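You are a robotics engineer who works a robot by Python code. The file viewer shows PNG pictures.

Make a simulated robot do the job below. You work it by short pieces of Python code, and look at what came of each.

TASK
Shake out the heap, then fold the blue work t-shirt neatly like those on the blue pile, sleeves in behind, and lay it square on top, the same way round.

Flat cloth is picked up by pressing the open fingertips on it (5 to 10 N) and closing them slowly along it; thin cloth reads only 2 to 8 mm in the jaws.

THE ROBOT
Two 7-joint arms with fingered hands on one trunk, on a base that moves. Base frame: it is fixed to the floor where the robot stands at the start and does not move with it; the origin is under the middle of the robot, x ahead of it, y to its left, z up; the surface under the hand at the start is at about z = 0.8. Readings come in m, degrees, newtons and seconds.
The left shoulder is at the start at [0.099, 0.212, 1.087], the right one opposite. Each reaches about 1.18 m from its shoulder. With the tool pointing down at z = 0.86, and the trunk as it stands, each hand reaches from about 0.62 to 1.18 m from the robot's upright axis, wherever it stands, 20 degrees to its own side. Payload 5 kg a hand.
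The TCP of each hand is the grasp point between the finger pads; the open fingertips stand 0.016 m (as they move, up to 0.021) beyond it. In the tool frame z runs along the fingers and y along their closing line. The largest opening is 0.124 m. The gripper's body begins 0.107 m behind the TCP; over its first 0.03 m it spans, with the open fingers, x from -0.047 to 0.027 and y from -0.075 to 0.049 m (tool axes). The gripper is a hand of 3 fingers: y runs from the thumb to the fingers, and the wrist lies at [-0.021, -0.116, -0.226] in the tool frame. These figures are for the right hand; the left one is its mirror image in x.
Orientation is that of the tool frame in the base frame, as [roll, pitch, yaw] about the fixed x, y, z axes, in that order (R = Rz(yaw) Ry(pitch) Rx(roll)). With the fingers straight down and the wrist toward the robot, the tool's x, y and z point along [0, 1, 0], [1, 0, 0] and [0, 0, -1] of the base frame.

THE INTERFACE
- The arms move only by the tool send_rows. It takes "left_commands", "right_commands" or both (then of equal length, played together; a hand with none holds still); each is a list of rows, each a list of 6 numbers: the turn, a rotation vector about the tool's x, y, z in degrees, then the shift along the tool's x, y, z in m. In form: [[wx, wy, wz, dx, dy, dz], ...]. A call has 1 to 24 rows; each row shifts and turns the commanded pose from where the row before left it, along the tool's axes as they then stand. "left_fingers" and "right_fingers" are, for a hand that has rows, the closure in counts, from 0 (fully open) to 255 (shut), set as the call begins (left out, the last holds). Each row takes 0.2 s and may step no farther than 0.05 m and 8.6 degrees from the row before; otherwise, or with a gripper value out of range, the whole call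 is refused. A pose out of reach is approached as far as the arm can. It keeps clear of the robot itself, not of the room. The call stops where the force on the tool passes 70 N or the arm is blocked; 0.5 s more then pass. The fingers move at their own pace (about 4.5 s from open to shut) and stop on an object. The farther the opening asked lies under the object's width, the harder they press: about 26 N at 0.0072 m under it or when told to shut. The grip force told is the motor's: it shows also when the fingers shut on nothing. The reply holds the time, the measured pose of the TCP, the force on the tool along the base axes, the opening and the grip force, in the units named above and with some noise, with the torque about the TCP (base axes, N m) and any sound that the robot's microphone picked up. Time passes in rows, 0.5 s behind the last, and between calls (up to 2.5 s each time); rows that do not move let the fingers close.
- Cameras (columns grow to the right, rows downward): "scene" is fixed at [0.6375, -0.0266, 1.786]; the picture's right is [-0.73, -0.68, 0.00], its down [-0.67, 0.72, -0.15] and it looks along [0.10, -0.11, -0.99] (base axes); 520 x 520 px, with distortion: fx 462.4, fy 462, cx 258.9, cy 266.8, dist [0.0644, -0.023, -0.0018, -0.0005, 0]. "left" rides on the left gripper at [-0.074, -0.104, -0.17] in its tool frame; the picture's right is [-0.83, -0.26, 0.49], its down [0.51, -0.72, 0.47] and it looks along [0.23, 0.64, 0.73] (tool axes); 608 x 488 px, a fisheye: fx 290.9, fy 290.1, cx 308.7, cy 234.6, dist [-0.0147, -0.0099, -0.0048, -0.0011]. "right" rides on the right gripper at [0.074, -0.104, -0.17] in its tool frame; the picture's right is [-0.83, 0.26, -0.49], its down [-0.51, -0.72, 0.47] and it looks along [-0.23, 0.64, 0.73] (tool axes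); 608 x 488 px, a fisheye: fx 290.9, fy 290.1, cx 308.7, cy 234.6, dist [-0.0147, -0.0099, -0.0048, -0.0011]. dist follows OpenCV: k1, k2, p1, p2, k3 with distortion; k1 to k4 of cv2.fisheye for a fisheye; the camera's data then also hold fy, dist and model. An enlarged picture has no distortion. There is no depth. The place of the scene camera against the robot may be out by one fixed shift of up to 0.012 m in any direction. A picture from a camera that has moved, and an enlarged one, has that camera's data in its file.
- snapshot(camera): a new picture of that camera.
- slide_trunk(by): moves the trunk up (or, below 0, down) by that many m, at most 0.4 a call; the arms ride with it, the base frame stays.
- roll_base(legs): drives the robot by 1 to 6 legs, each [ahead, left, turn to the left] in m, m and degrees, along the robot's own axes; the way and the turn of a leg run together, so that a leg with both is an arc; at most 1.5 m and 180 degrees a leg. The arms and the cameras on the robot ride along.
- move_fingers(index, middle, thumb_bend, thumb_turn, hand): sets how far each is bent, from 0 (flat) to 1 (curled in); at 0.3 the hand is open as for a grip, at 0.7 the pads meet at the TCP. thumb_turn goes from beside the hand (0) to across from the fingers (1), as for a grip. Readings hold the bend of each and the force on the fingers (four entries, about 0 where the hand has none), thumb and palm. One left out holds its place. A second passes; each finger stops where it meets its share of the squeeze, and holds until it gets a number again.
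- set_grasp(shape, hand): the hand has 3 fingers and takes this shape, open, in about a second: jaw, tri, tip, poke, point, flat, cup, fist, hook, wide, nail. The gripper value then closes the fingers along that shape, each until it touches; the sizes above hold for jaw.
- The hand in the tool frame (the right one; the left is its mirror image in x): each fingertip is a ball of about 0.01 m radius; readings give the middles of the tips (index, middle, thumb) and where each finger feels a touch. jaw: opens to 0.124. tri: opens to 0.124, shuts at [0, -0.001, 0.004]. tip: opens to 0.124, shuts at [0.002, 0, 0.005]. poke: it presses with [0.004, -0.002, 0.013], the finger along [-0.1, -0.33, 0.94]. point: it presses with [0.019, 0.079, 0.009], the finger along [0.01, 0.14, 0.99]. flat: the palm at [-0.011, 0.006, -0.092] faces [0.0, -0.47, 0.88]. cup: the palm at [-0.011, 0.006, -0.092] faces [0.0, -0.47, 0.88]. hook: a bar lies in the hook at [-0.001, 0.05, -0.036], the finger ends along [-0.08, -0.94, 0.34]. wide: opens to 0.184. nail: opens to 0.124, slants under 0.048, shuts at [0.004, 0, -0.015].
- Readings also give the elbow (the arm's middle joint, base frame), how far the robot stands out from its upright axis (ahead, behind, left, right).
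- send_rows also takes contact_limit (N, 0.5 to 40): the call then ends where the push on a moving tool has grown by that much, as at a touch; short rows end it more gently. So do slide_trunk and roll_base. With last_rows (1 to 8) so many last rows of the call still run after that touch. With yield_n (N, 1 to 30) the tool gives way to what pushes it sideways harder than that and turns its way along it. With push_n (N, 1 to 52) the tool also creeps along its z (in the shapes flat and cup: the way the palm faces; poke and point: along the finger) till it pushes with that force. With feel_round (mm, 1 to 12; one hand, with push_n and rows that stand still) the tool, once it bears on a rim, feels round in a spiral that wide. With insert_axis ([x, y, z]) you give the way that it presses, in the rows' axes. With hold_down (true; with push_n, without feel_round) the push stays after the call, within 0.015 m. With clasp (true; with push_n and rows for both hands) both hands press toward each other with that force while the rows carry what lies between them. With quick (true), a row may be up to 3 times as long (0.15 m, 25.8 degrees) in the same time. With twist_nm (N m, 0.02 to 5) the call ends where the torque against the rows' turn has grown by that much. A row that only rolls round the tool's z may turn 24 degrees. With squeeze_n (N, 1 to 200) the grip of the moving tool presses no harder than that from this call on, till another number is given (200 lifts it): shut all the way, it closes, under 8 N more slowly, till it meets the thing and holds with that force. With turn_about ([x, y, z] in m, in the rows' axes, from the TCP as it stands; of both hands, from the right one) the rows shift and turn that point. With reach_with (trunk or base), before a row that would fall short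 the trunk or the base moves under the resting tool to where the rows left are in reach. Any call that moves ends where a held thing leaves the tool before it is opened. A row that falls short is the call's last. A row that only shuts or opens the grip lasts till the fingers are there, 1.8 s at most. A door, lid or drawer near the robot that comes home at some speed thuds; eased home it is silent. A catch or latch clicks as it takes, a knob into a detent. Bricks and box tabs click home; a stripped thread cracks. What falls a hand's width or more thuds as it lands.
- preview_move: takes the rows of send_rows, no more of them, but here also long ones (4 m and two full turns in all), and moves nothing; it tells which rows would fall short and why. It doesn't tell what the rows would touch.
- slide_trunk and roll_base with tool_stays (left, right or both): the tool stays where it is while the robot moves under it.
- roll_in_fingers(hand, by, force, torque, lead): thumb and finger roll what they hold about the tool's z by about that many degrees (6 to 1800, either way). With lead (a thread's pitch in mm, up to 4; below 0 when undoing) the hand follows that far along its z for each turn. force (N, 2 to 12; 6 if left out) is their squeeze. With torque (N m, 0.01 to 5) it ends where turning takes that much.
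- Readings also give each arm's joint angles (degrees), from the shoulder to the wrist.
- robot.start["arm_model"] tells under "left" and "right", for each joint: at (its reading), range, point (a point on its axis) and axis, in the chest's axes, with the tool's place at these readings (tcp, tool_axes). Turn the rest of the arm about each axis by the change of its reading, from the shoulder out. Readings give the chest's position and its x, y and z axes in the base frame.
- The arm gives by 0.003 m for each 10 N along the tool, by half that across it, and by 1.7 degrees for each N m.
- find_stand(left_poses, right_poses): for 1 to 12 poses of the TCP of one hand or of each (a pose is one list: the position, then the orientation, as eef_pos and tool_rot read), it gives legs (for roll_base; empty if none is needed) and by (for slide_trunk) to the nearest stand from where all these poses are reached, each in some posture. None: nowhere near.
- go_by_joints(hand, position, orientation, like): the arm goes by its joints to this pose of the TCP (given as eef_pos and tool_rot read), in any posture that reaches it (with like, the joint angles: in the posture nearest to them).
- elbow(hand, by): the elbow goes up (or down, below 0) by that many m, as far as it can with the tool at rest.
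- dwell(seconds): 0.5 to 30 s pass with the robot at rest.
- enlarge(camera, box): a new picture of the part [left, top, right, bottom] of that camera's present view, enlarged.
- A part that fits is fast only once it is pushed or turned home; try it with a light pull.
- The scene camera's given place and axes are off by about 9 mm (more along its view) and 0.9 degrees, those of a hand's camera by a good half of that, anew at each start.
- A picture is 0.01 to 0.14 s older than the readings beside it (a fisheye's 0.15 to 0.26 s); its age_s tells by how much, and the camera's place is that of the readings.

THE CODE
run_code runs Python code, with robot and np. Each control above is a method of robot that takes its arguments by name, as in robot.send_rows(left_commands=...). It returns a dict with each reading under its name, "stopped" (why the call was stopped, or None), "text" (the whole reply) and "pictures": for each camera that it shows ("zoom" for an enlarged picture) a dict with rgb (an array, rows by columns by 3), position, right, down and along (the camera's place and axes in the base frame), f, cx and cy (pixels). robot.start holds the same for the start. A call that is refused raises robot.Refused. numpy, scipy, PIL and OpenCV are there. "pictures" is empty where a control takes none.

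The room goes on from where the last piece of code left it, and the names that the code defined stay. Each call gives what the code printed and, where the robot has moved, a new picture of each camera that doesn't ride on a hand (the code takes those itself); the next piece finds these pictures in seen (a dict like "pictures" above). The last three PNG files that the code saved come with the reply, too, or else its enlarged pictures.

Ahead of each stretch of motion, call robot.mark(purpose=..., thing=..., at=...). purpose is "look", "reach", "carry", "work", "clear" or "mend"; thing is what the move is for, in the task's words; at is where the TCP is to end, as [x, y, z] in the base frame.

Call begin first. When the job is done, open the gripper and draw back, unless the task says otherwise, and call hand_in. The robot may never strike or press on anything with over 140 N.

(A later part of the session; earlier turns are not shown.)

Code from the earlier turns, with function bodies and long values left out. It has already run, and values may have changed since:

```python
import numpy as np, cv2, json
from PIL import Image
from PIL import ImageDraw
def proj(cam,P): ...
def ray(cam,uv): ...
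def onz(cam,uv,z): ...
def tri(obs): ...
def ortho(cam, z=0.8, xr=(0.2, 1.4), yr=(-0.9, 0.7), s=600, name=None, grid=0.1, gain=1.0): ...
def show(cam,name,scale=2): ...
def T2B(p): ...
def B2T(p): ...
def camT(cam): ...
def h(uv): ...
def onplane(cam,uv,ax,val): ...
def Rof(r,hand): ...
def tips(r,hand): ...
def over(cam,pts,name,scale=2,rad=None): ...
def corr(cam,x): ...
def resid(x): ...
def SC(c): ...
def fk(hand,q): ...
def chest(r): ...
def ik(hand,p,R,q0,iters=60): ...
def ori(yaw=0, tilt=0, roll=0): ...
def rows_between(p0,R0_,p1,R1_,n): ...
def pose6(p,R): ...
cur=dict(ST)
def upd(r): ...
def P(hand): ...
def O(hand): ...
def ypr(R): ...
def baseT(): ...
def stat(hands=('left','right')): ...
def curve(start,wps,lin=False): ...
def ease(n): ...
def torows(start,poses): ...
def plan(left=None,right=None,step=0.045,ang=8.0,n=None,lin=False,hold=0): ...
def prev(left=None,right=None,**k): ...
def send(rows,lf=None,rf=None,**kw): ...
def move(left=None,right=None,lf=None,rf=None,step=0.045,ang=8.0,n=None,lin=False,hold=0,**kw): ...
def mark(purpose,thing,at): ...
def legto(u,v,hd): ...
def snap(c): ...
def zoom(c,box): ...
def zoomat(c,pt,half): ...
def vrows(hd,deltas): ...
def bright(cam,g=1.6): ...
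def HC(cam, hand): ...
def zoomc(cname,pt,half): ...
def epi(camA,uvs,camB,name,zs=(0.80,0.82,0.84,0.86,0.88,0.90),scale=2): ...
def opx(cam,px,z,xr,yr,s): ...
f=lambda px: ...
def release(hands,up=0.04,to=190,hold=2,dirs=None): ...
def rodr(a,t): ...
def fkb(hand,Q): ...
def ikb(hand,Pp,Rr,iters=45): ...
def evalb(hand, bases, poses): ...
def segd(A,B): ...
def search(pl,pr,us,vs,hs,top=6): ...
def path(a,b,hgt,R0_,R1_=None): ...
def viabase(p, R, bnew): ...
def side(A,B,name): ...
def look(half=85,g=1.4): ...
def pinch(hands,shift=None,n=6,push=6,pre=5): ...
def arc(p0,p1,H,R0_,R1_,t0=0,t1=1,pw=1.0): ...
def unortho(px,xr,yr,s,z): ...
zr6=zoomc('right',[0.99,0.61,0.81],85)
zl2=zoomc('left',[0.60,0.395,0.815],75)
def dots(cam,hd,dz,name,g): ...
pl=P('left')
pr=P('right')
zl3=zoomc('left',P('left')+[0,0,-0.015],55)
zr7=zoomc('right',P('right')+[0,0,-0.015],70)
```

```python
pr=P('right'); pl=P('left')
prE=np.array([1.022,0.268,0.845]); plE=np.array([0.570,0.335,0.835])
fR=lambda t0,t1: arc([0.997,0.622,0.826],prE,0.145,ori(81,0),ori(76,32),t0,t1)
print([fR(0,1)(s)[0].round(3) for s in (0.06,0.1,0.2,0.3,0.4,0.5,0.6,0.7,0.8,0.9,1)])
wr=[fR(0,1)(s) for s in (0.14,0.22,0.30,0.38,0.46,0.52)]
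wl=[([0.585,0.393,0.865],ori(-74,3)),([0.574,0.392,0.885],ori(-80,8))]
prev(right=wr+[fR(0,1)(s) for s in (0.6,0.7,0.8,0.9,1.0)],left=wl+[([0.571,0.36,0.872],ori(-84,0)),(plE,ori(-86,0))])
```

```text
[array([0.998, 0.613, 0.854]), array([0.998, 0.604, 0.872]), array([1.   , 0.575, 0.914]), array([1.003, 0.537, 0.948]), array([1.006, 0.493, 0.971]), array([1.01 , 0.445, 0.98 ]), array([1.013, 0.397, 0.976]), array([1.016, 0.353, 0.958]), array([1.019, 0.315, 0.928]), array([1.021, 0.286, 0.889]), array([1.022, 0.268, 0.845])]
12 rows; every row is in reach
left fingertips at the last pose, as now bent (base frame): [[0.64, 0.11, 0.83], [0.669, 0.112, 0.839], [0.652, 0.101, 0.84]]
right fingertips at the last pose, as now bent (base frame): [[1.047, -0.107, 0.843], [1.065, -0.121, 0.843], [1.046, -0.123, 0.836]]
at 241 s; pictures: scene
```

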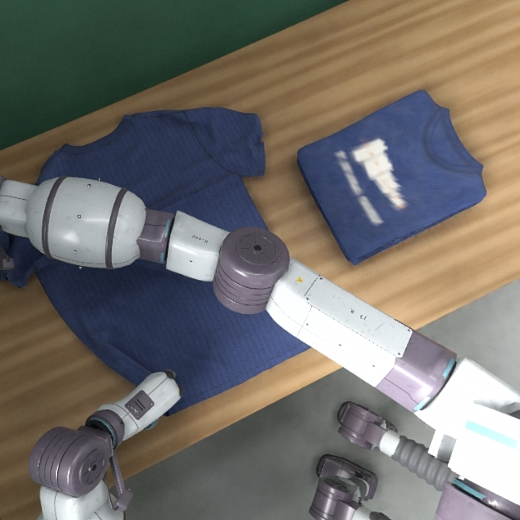

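```python
mark('work','left side of the t-shirt',prE)
wl=[([0.585,0.393,0.865],ori(-74,0)),([0.574,0.392,0.885],ori(-80,-4))]
move(right=wr,left=wl,step=0.03)
stat(['left','right'])
cl=HC(snap('left'),'left'); cr=HC(snap('right'),'right')
show(bright(cl,1.3),'l.png',2); show(bright(cr,1.6),'r.png',2)
sc=snap('scene'); ortho(bright(sc,1.4),0.805,(0.45,1.3),(-0.15,0.75),1100,'os.png',0.05)
```

```text
["left joints allow a turn about the tool's z of: [140.0, -210.0]", "right joints allow a turn about the tool's z of: [190.0, -80.0]"]
left P [0.5743 0.3926 0.8844] ypr [-79.8  -3.9   0.1] F [ 0.  -0.4 -0.2] gap 0.0 grip 3.3 ff [0.0, 0.0, 0.0, 0.1, 0.0, 0.0] q [101.7, 29.8, -55.2, 107.9, 100.5, -94.1, -45.1] elb [0.21 0.65 0.93]
right P [1.0098 0.4351 0.9805] ypr [78.4 16.4 -0.2] F [-0.1  0.2 -0.2] gap 0.0 grip 26.2 ff [0.1, 0.0, 0.1, 0.0, 0.0, 0.0] q [107.3, 42.0, -46.6, 75.7, 80.3, -63.0, -15.2] elb [ 0.78 -0.09  0.99]
base [9.80e-02 5.00e-03 4.02e+01] t 244.1 stopped None chest [0.174, -0.0044, 1.0999]
at 245 s; pictures: scene, l.png, r.png, os.png
```

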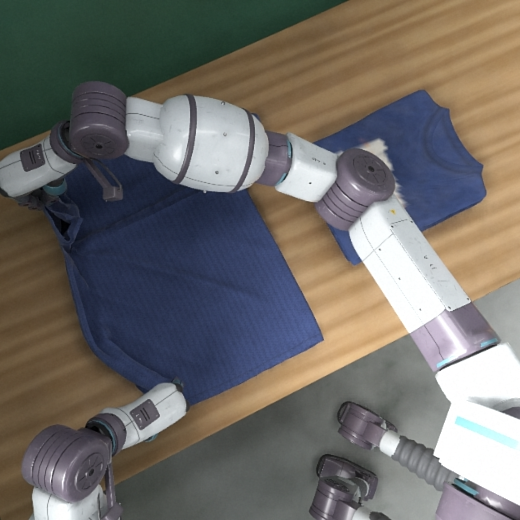

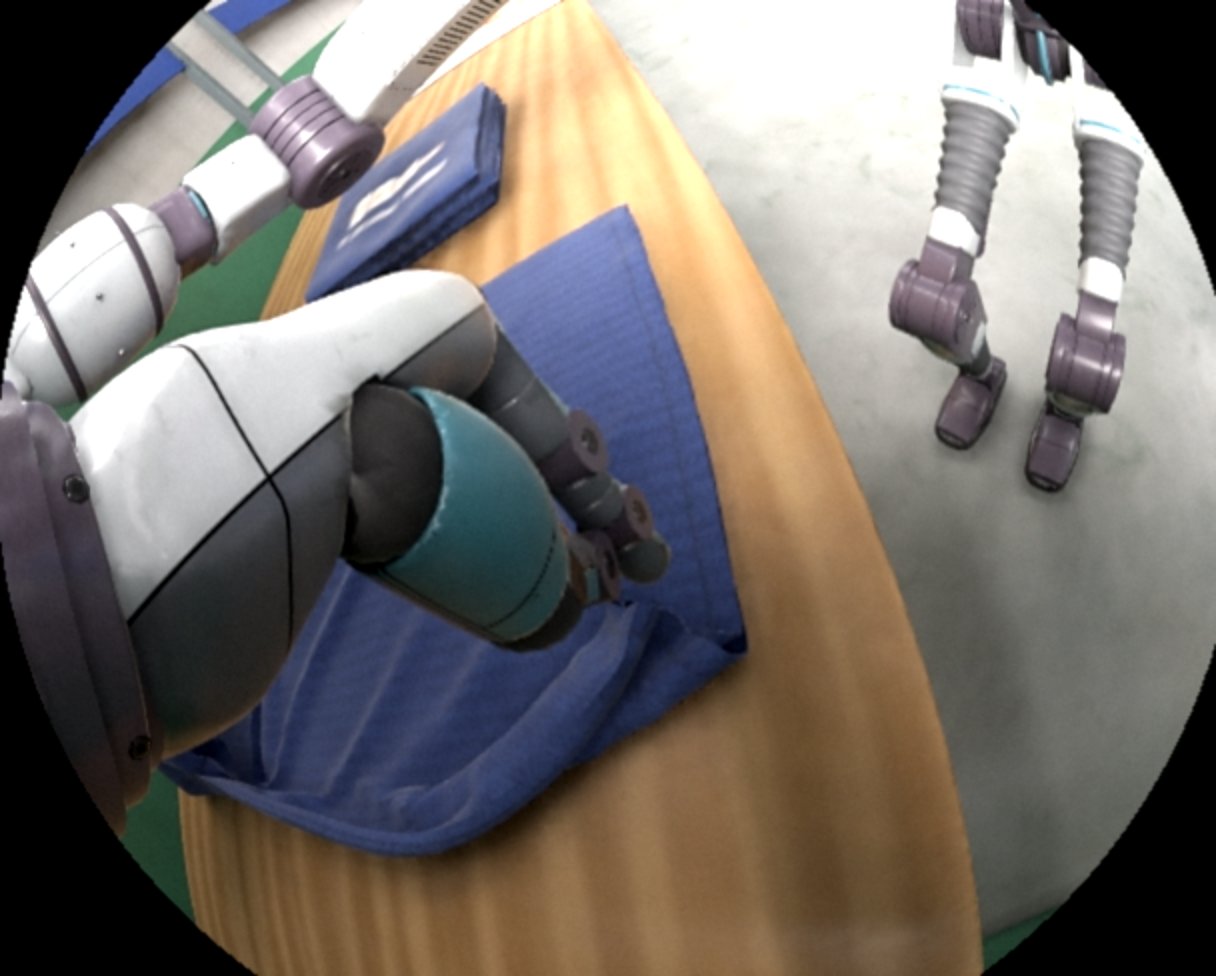

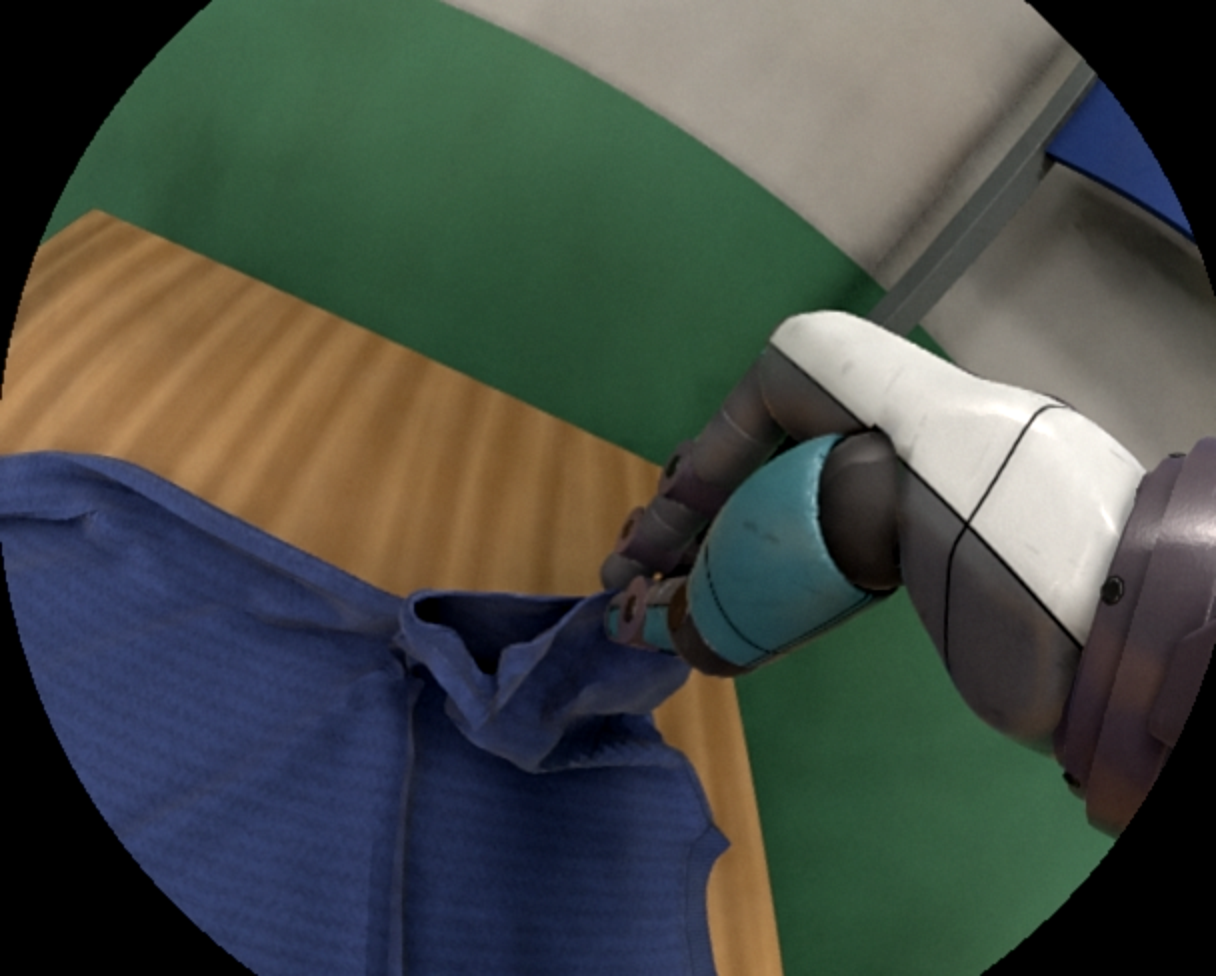

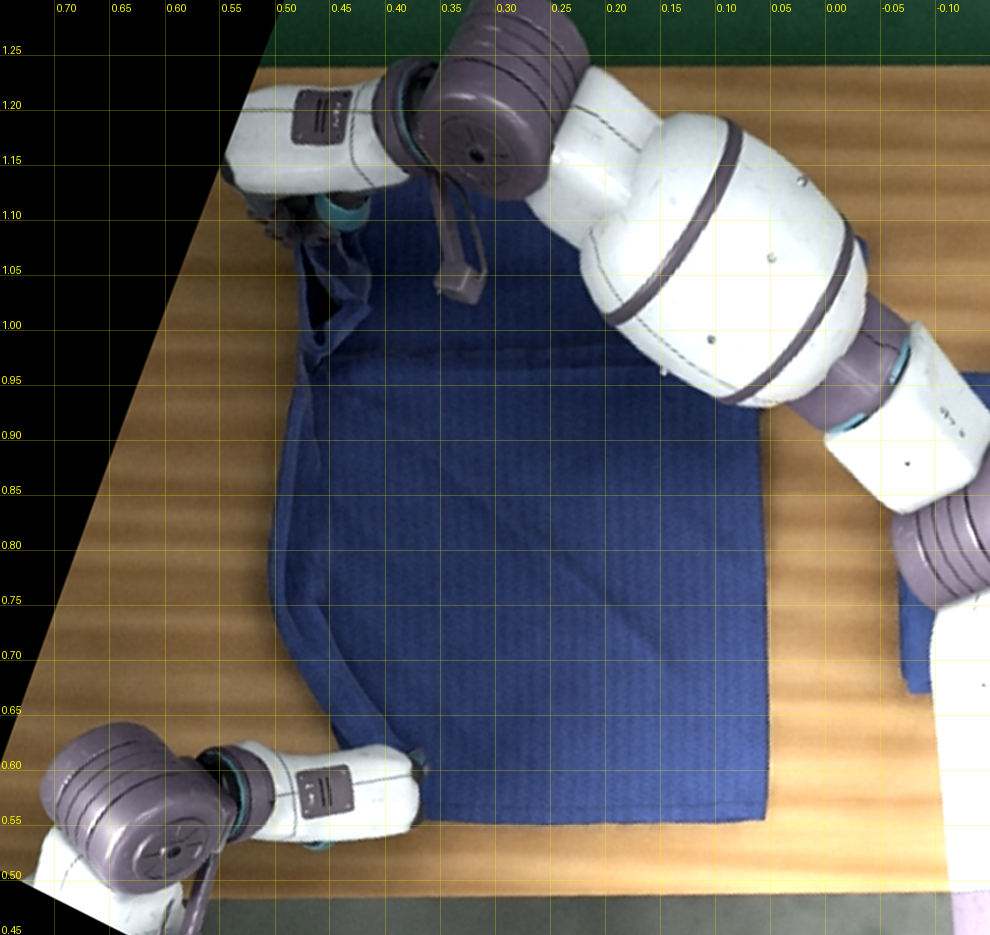

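```python
zl4=zoomc('left',[0.62,0.40,0.815],80); show(bright(zl4,1.6),'zl.png',2)
ortho(bright(zl4,1.5),0.812,(0.52,0.76),(0.30,0.52),4000,'ol.png',0.02)
zs3=zoomc('scene',[0.68,0.44,0.81],50)
ortho(bright(zs3,1.9),0.812,(0.52,0.76),(0.30,0.52),4000,'os.png',0.02)
```

```text
at 245 s; pictures: zl.png, ol.png, os.png
```

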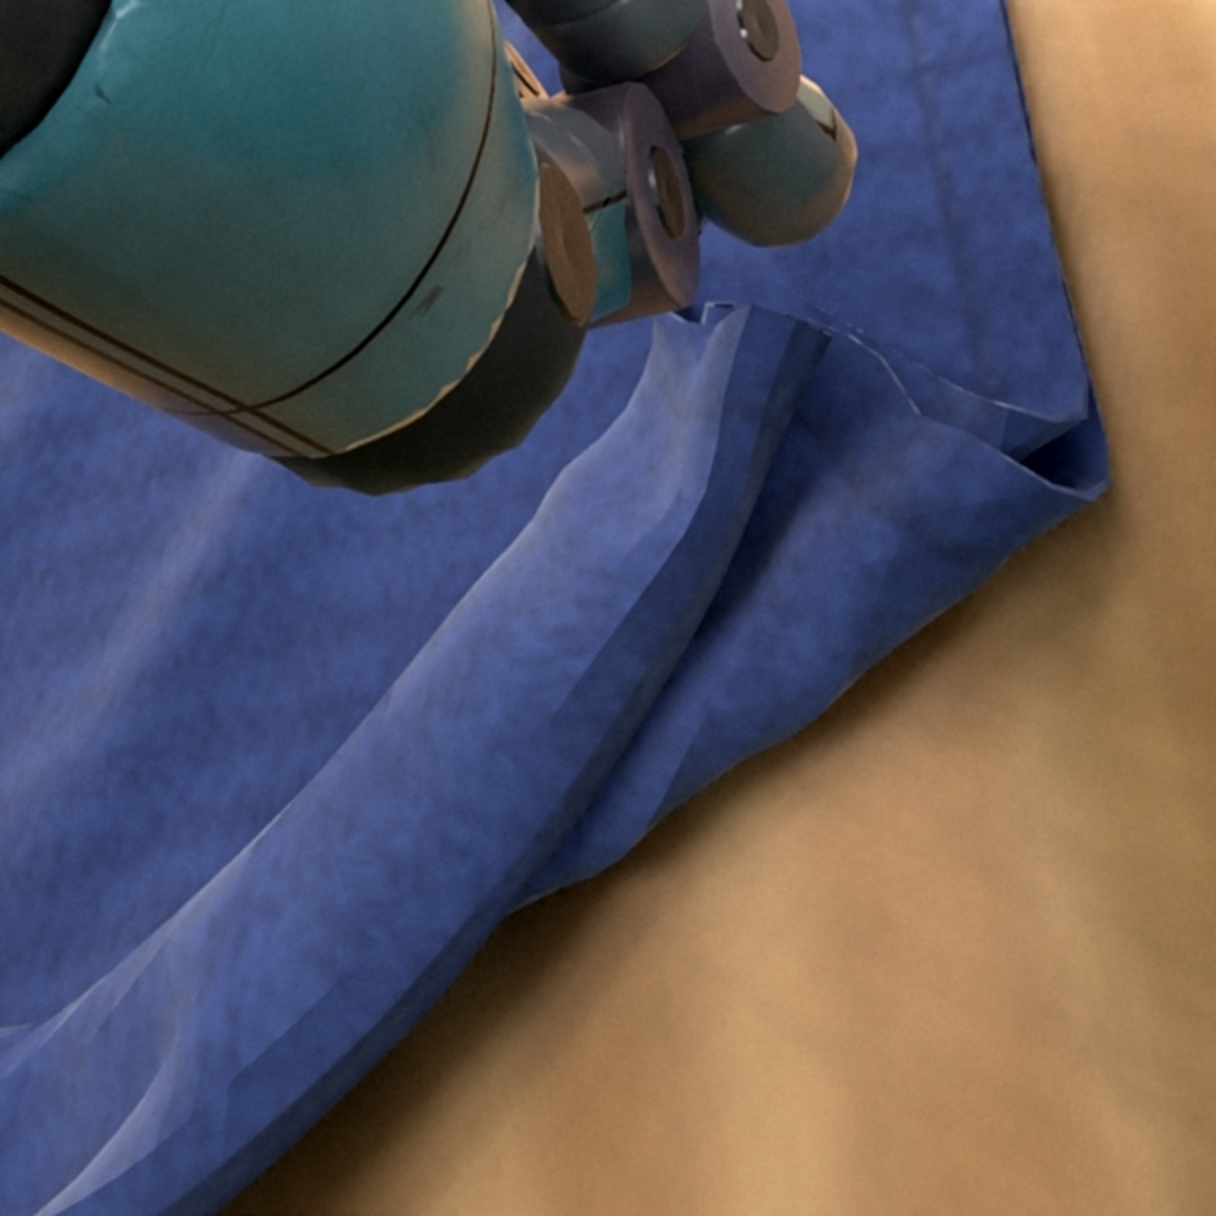

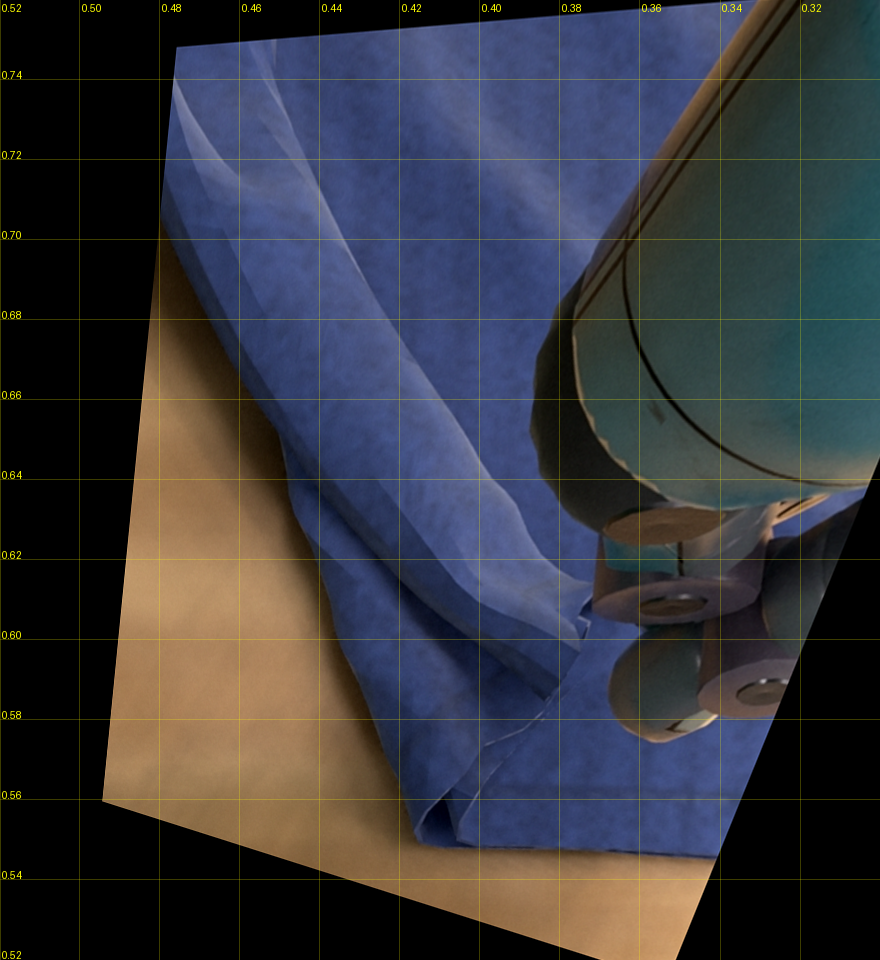

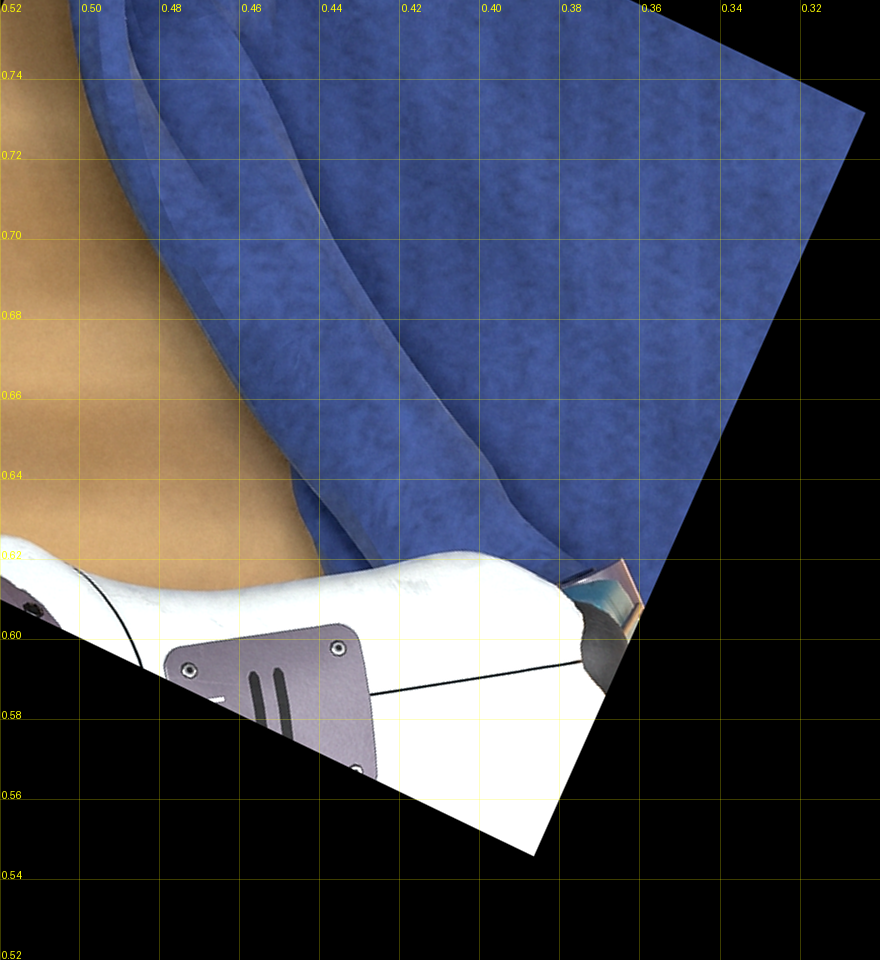

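```python
for a,b in [((878,470),(832,335)),((1017,655),(920,413)),((965,535),(883,358)),((815,432),(800,318)),((620,765),(706,492)),((135,820),(565,468)),((1170,755),(1022,463))]:
    print(a,tri([(zl3,h(a)),(zl4,h(b))]))
for a,b in [((1020,688),(1095,500)),((1040,660),(1110,487)),((1028,525),(1087,385))]:
    print(a,tri([(zl2,h(a)),(zl4,h(b))]))
pa=unortho((432,690),(0.52,0.76),(0.30,0.52),4000,0.812)
for b in [(750,308),(707,303),(703,325),(668,312),(832,335)]:
    print(b,[onz(zl4,h(b),z).round(3) for z in (0.81,0.82,0.83)])
```

```text
(878, 470) (array([0.58260939, 0.38497307, 0.81625714]), array([0.0004, 0.0004]))
(1017, 655) (array([0.57424249, 0.39815169, 0.80981376]), array([0., 0.]))
(965, 535) (array([0.57681405, 0.38970773, 0.81305208]), array([0.0001, 0.0001]))
(815, 432) (array([0.58538504, 0.38292361, 0.8210666 ]), array([0.0001, 0.0001]))
(620, 765) (array([0.62943815, 0.39039896, 0.7719147 ]), array([0.0007, 0.0007]))
(135, 820) (array([0.56952073, 0.4307644 , 0.91850789]), array([0.0054, 0.0054]))
(1170, 755) (array([0.54957025, 0.41816286, 0.84846605]), array([0.0002, 0.0002]))
(1020, 688) (array([0.60780429, 0.36998861, 0.59676645]), array([0.0005, 0.0005]))
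(1040, 660) (array([0.56507271, 0.4019716 , 0.75195803]), array([0.0009, 0.0009]))
(1028, 525) (array([0.55671158, 0.39339975, 0.78322898]), array([0.001, 0.001]))
(750, 308) [array([0.598, 0.375, 0.81 ]), array([0.594, 0.379, 0.82 ]), array([0.589, 0.383, 0.83 ])]
(707, 303) [array([0.605, 0.372, 0.81 ]), array([0.601, 0.376, 0.82 ]), array([0.596, 0.38 , 0.83 ])]
(703, 325) [array([0.607, 0.375, 0.81 ]), array([0.602, 0.379, 0.82 ]), array([0.597, 0.383, 0.83 ])]
(668, 312) [array([0.612, 0.371, 0.81 ]), array([0.607, 0.375, 0.82 ]), array([0.602, 0.379, 0.83 ])]
(832, 335) [array([0.585, 0.383, 0.81 ]), array([0.581, 0.387, 0.82 ]), array([0.577, 0.39 , 0.83 ])]
at 245 s; pictures: none, as the robot has not moved
```

```python
mark('mend','left hem corner of the t-shirt',[0.607,0.396,0.820])
RL=ori(-42,0)
move(left=[([0.590,0.394,0.878],ori(-62,0)),([0.607,0.396,0.858],RL),([0.607,0.396,0.842],RL)],lf=188,step=0.02,ang=6)
stat(['left'])
zl5=zoomc('left',[0.605,0.395,0.815],70); dots(zl5,'left',-0.023,'zl.png',1.5)
```

```text
["left joints allow a turn about the tool's z of: [170.0, -160.0]"]
left P [0.6071 0.3967 0.842 ] ypr [-41.9  -0.4  -0.1] F [ 0.2 -0.   0.2] gap 0.0327 grip 0.1 ff [0.0, 0.1, 0.0, 0.1, 0.0, 0.0] q [96.0, 34.2, -55.6, 114.3, 80.8, -78.2, -12.4] elb [0.16 0.65 0.9 ]
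base [9.80e-02 5.00e-03 4.02e+01] t 246.8 stopped None chest [0.1741, -0.0046, 1.1]
left [[0.621, 0.373, 0.836], [0.636, 0.39, 0.837], [0.587, 0.415, 0.838]]
at 247 s; pictures: scene, zl.png
```

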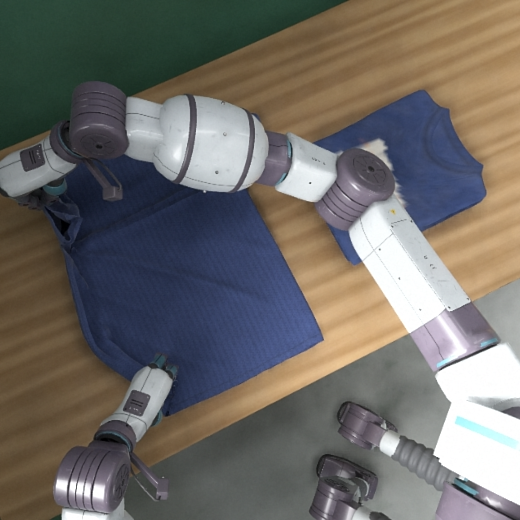

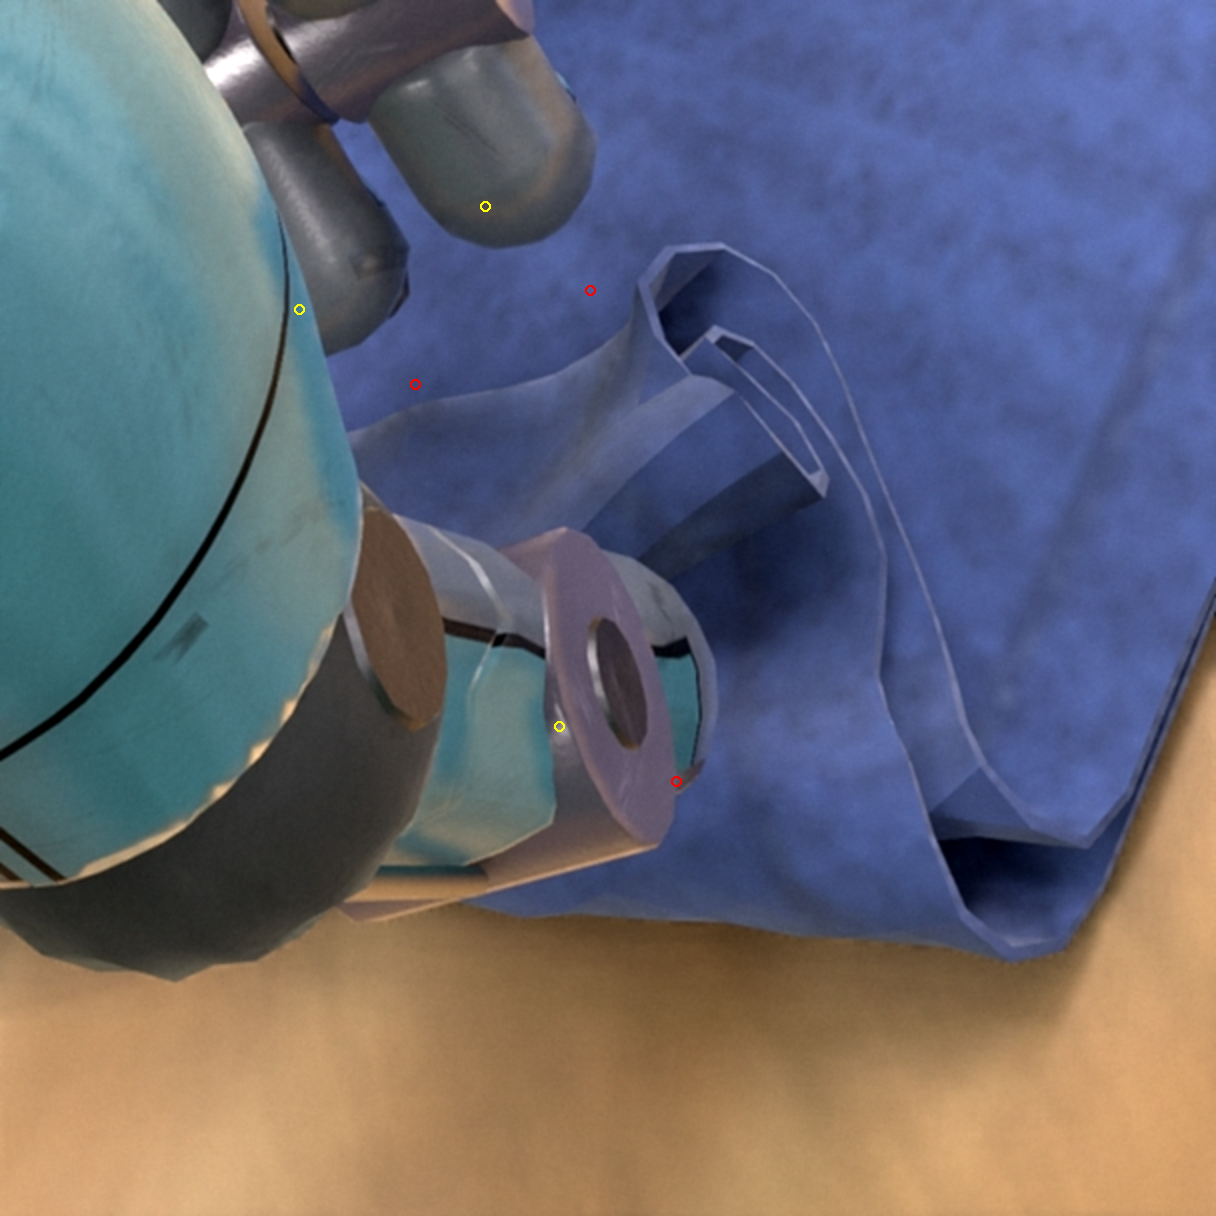

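```python
move(left=[([0.605,0.395,0.8185],RL)],step=0.012)
stat(['left'])
send({'left':[[0.]*6]*6},lf=255); stat(['left'])
zl6=zoomc('left',[0.605,0.395,0.815],70)
mark('work','left side of the t-shirt',[0.578,0.392,0.875])
move(left=[([0.600,0.394,0.840],ori(-50,0)),([0.580,0.392,0.872],ori(-72,-3))],step=0.015,ang=6)
stat(['left'])
zl7=zoomc('left',[0.6,0.395,0.84],90)
side(Image.fromarray(bright(zl6,1.5)['rgb']),Image.fromarray(bright(zl7,1.5)['rgb']),'zl.png')
cl=HC(snap('left'),'left'); show(bright(cl,1.3),'l.png',2)
```

```text
["left joints allow a turn about the tool's z of: [170.0, -160.0]"]
left P [0.6044 0.3943 0.8185] ypr [-41.9   0.1   0.2] F [ 0.4 -0.1  0.7] gap 0.0327 grip 0.1 ff [0.0, 0.0, 0.1, 0.0, 0.0, 0.0] q [93.8, 34.8, -56.1, 114.7, 79.1, -76.3, -13.4] elb [0.15 0.65 0.89]
base [9.80e-02 5.00e-03 4.02e+01] t 247.8 stopped None chest [0.1739, -0.0047, 1.1001]
["left joints allow a turn about the tool's z of: [170.0, -160.0]"]
left P [0.6044 0.3944 0.8189] ypr [-41.9   0.1   0.1] F [ 0.2 -0.3  2. ] gap 0.0 grip 26.6 ff [0.1, 0.0, 0.1, 0.0, 0.1, 0.0] q [93.8, 34.8, -56.1, 114.7, 79.2, -76.4, -13.3] elb [0.15 0.65 0.89]
base [9.80e-02 5.00e-03 4.02e+01] t 251.0 stopped None chest [0.1737, -0.0046, 1.1001]
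["left joints allow a turn about the tool's z of: [150.0, -190.0]"]
left P [0.5798 0.392  0.8716] ypr [-72.4  -2.9  -0.3] F [ 0.  -0.4 -0.6] gap 0.0 grip 25.9 ff [0.1, 0.0, 0.1, 0.0, 0.0, 0.0] q [100.7, 31.2, -55.9, 108.9, 98.0, -89.6, -39.6] elb [0.19 0.65 0.92]
base [9.80e-02 5.00e-03 4.02e+01] t 252.9 stopped None chest [0.1739, -0.0045, 1.0995]
at 253 s; pictures: scene, zl.png, l.png
```

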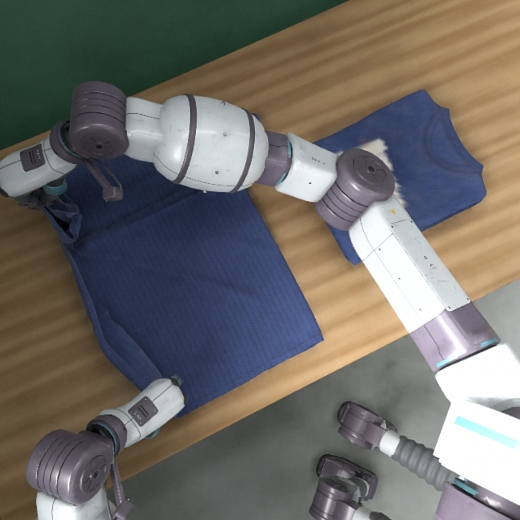

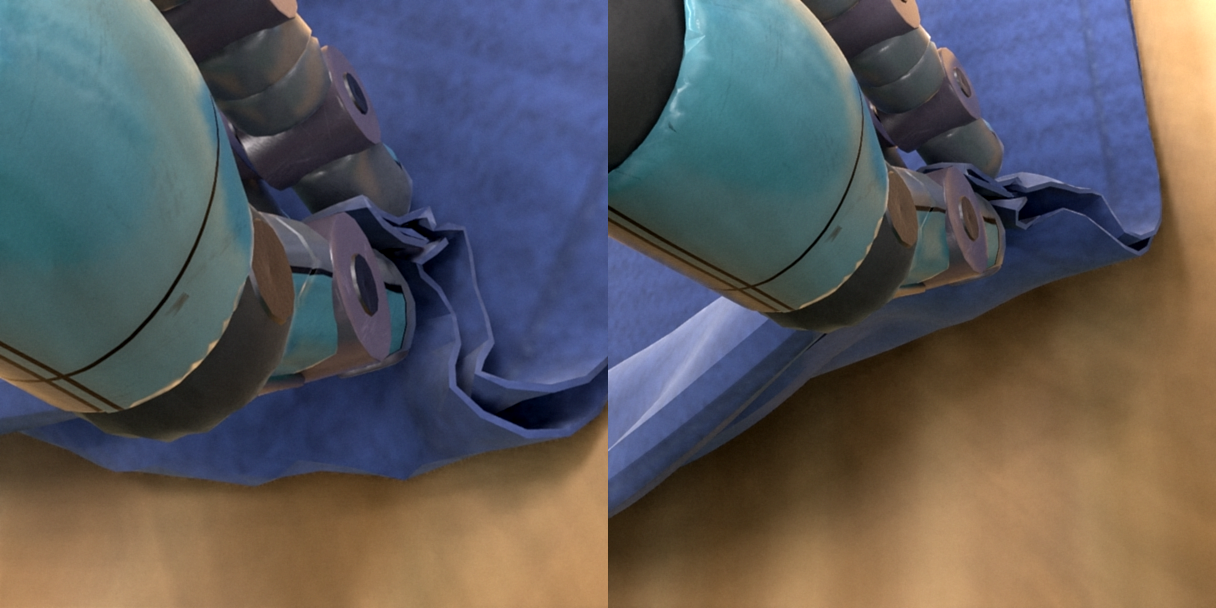

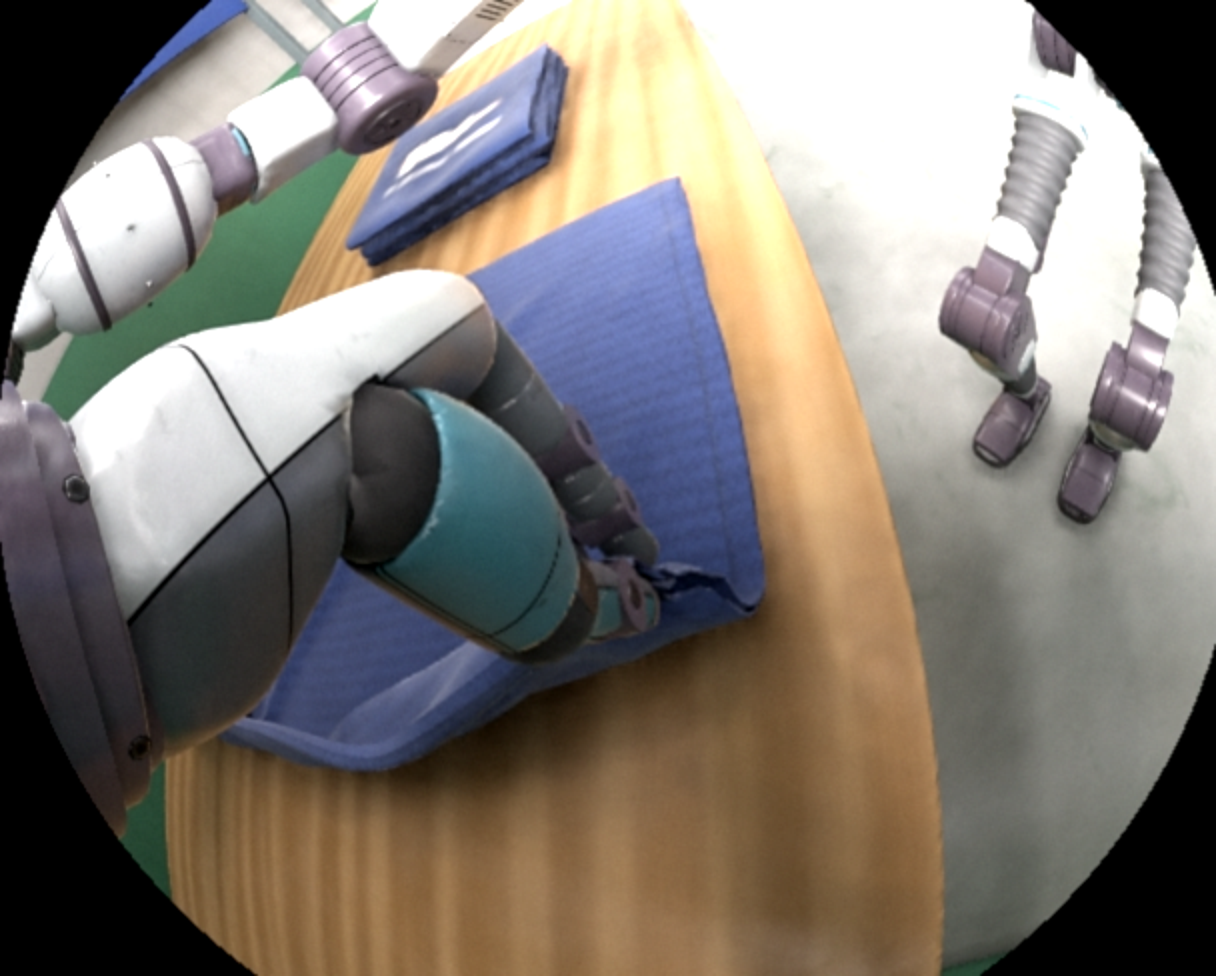

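```python
wr=[fR(0,1)(s) for s in (0.58,0.64,0.70,0.76,0.82,0.87)]
wl=[([0.570,0.385,0.872],ori(-80,-8)),([0.566,0.370,0.862],ori(-86,-14)),([0.566,0.360,0.848],ori(-88,-18))]
prev(right=wr,left=wl)
move(right=wr,left=wl,step=0.025)
stat(['left','right'])
cl=HC(snap('left'),'left'); cr=HC(snap('right'),'right')
show(bright(cl,1.3),'l.png',2); show(bright(cr,1.6),'r.png',2)
sc=snap('scene'); ortho(bright(sc,1.5),0.81,(0.45,1.3),(-0.15,0.75),1100,'os.png',0.05)
```

```text
5 rows; every row is in reach
left fingertips at the last pose, as now bent (base frame): [[0.649, 0.131, 0.84], [0.672, 0.125, 0.842], [0.663, 0.146, 0.848]]
right fingertips at the last pose, as now bent (base frame): [[1.056, -0.083, 0.898], [1.073, -0.096, 0.899], [1.055, -0.099, 0.892]]
["left joints allow a turn about the tool's z of: [150.0, -190.0]", "right joints allow a turn about the tool's z of: [180.0, -150.0]"]
left P [0.5671 0.3604 0.8475] ypr [-88.  -18.1   0.2] F [ 0.2 -0.7 -0.6] gap 0.0 grip 25.8 ff [0.0, 0.1, 0.0, 0.1, 0.1, 0.0] q [105.0, 25.6, -64.3, 112.3, 91.6, -98.4, -44.7] elb [0.25 0.64 0.94]
right P [1.0212 0.2939 0.9005] ypr [76.7 28.1  0. ] F [-0.2 -0.2 -0.4] gap 0.0 grip 25.7 ff [0.0, 0.0, 0.0, 0.1, 0.0, 0.0] q [84.4, 58.9, -35.2, 89.3, 93.6, -45.1, -26.3] elb [ 0.74 -0.26  0.93]
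base [9.80e-02 5.00e-03 4.02e+01] t 255.5 stopped None chest [0.1739, -0.0047, 1.1]
at 256 s; pictures: scene, l.png, r.png, os.png
```

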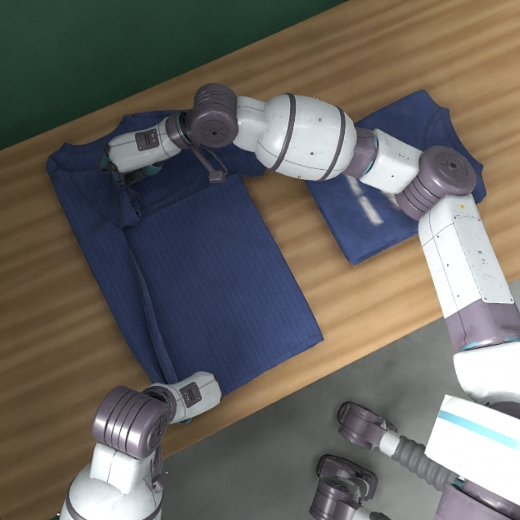

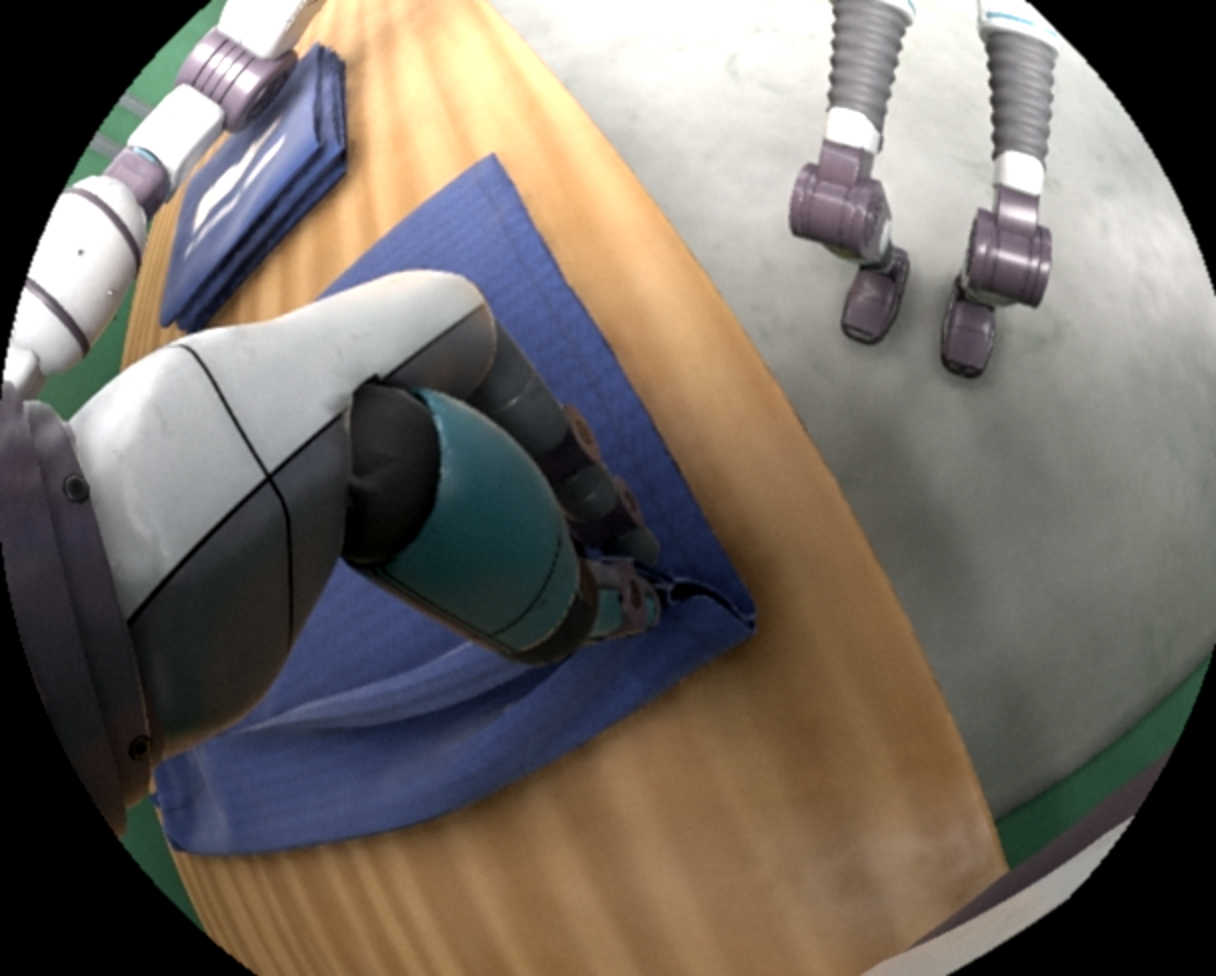

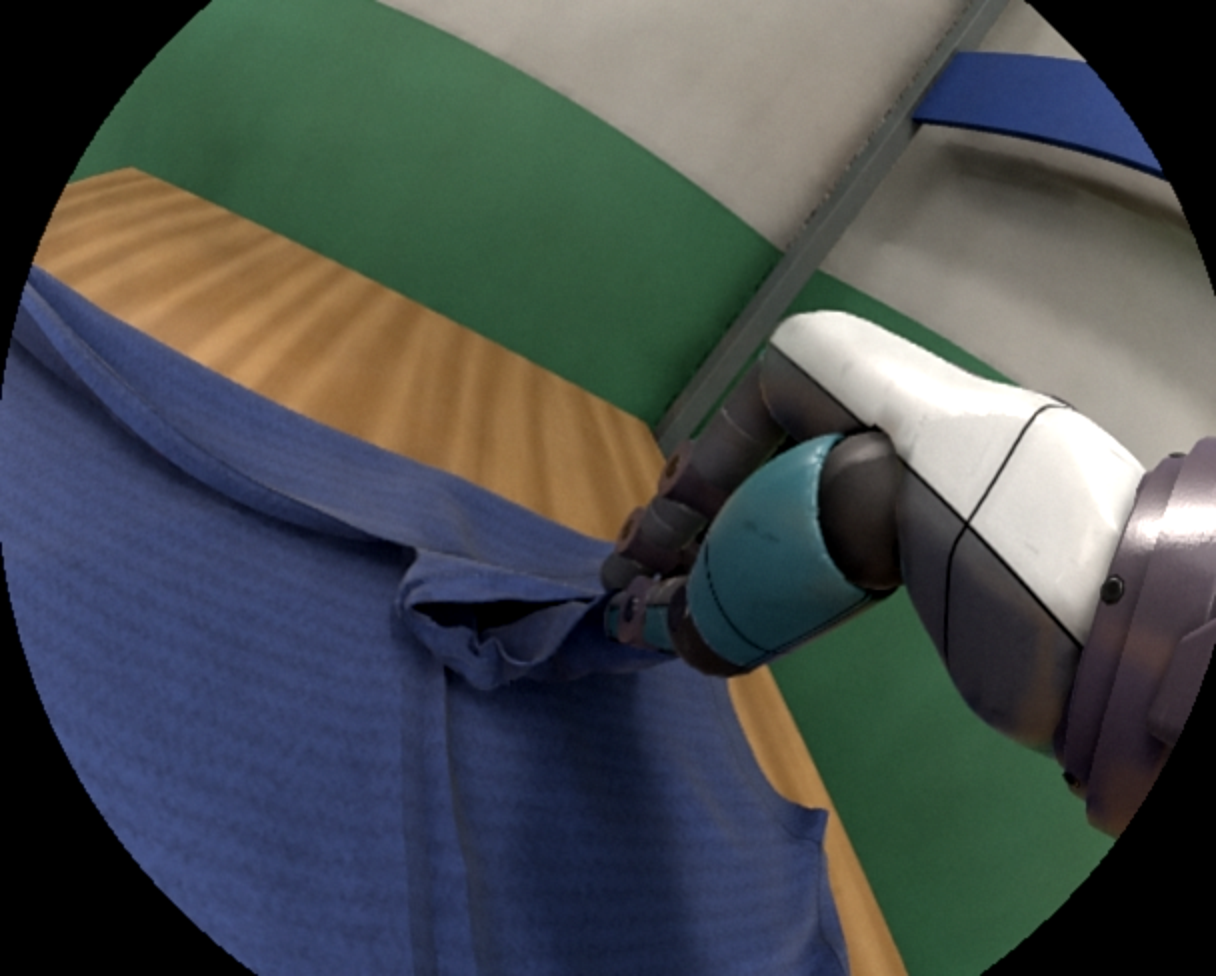

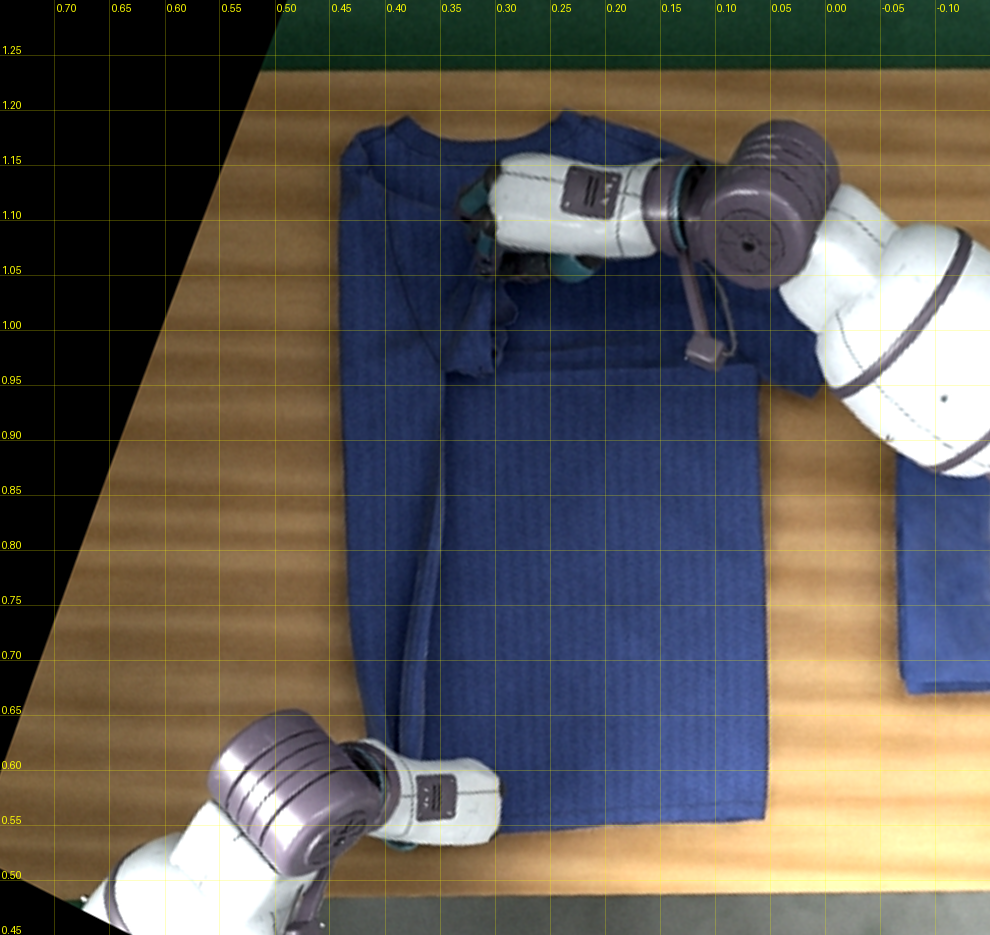

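```python
zl8=zoomc('left',[0.6,0.385,0.82],95); show(bright(zl8,1.6),'zl.png',2)
ortho(bright(cl,1.4),0.805,(0.5,0.9),(0.25,0.55),2400,'ol.png',0.02)
ze=zoomc('left',[0.76,-0.25,0.88],70); show(bright(ze,1.0),'ze.png',1)
```

```text
at 256 s; pictures: zl.png, ol.png, ze.png
```

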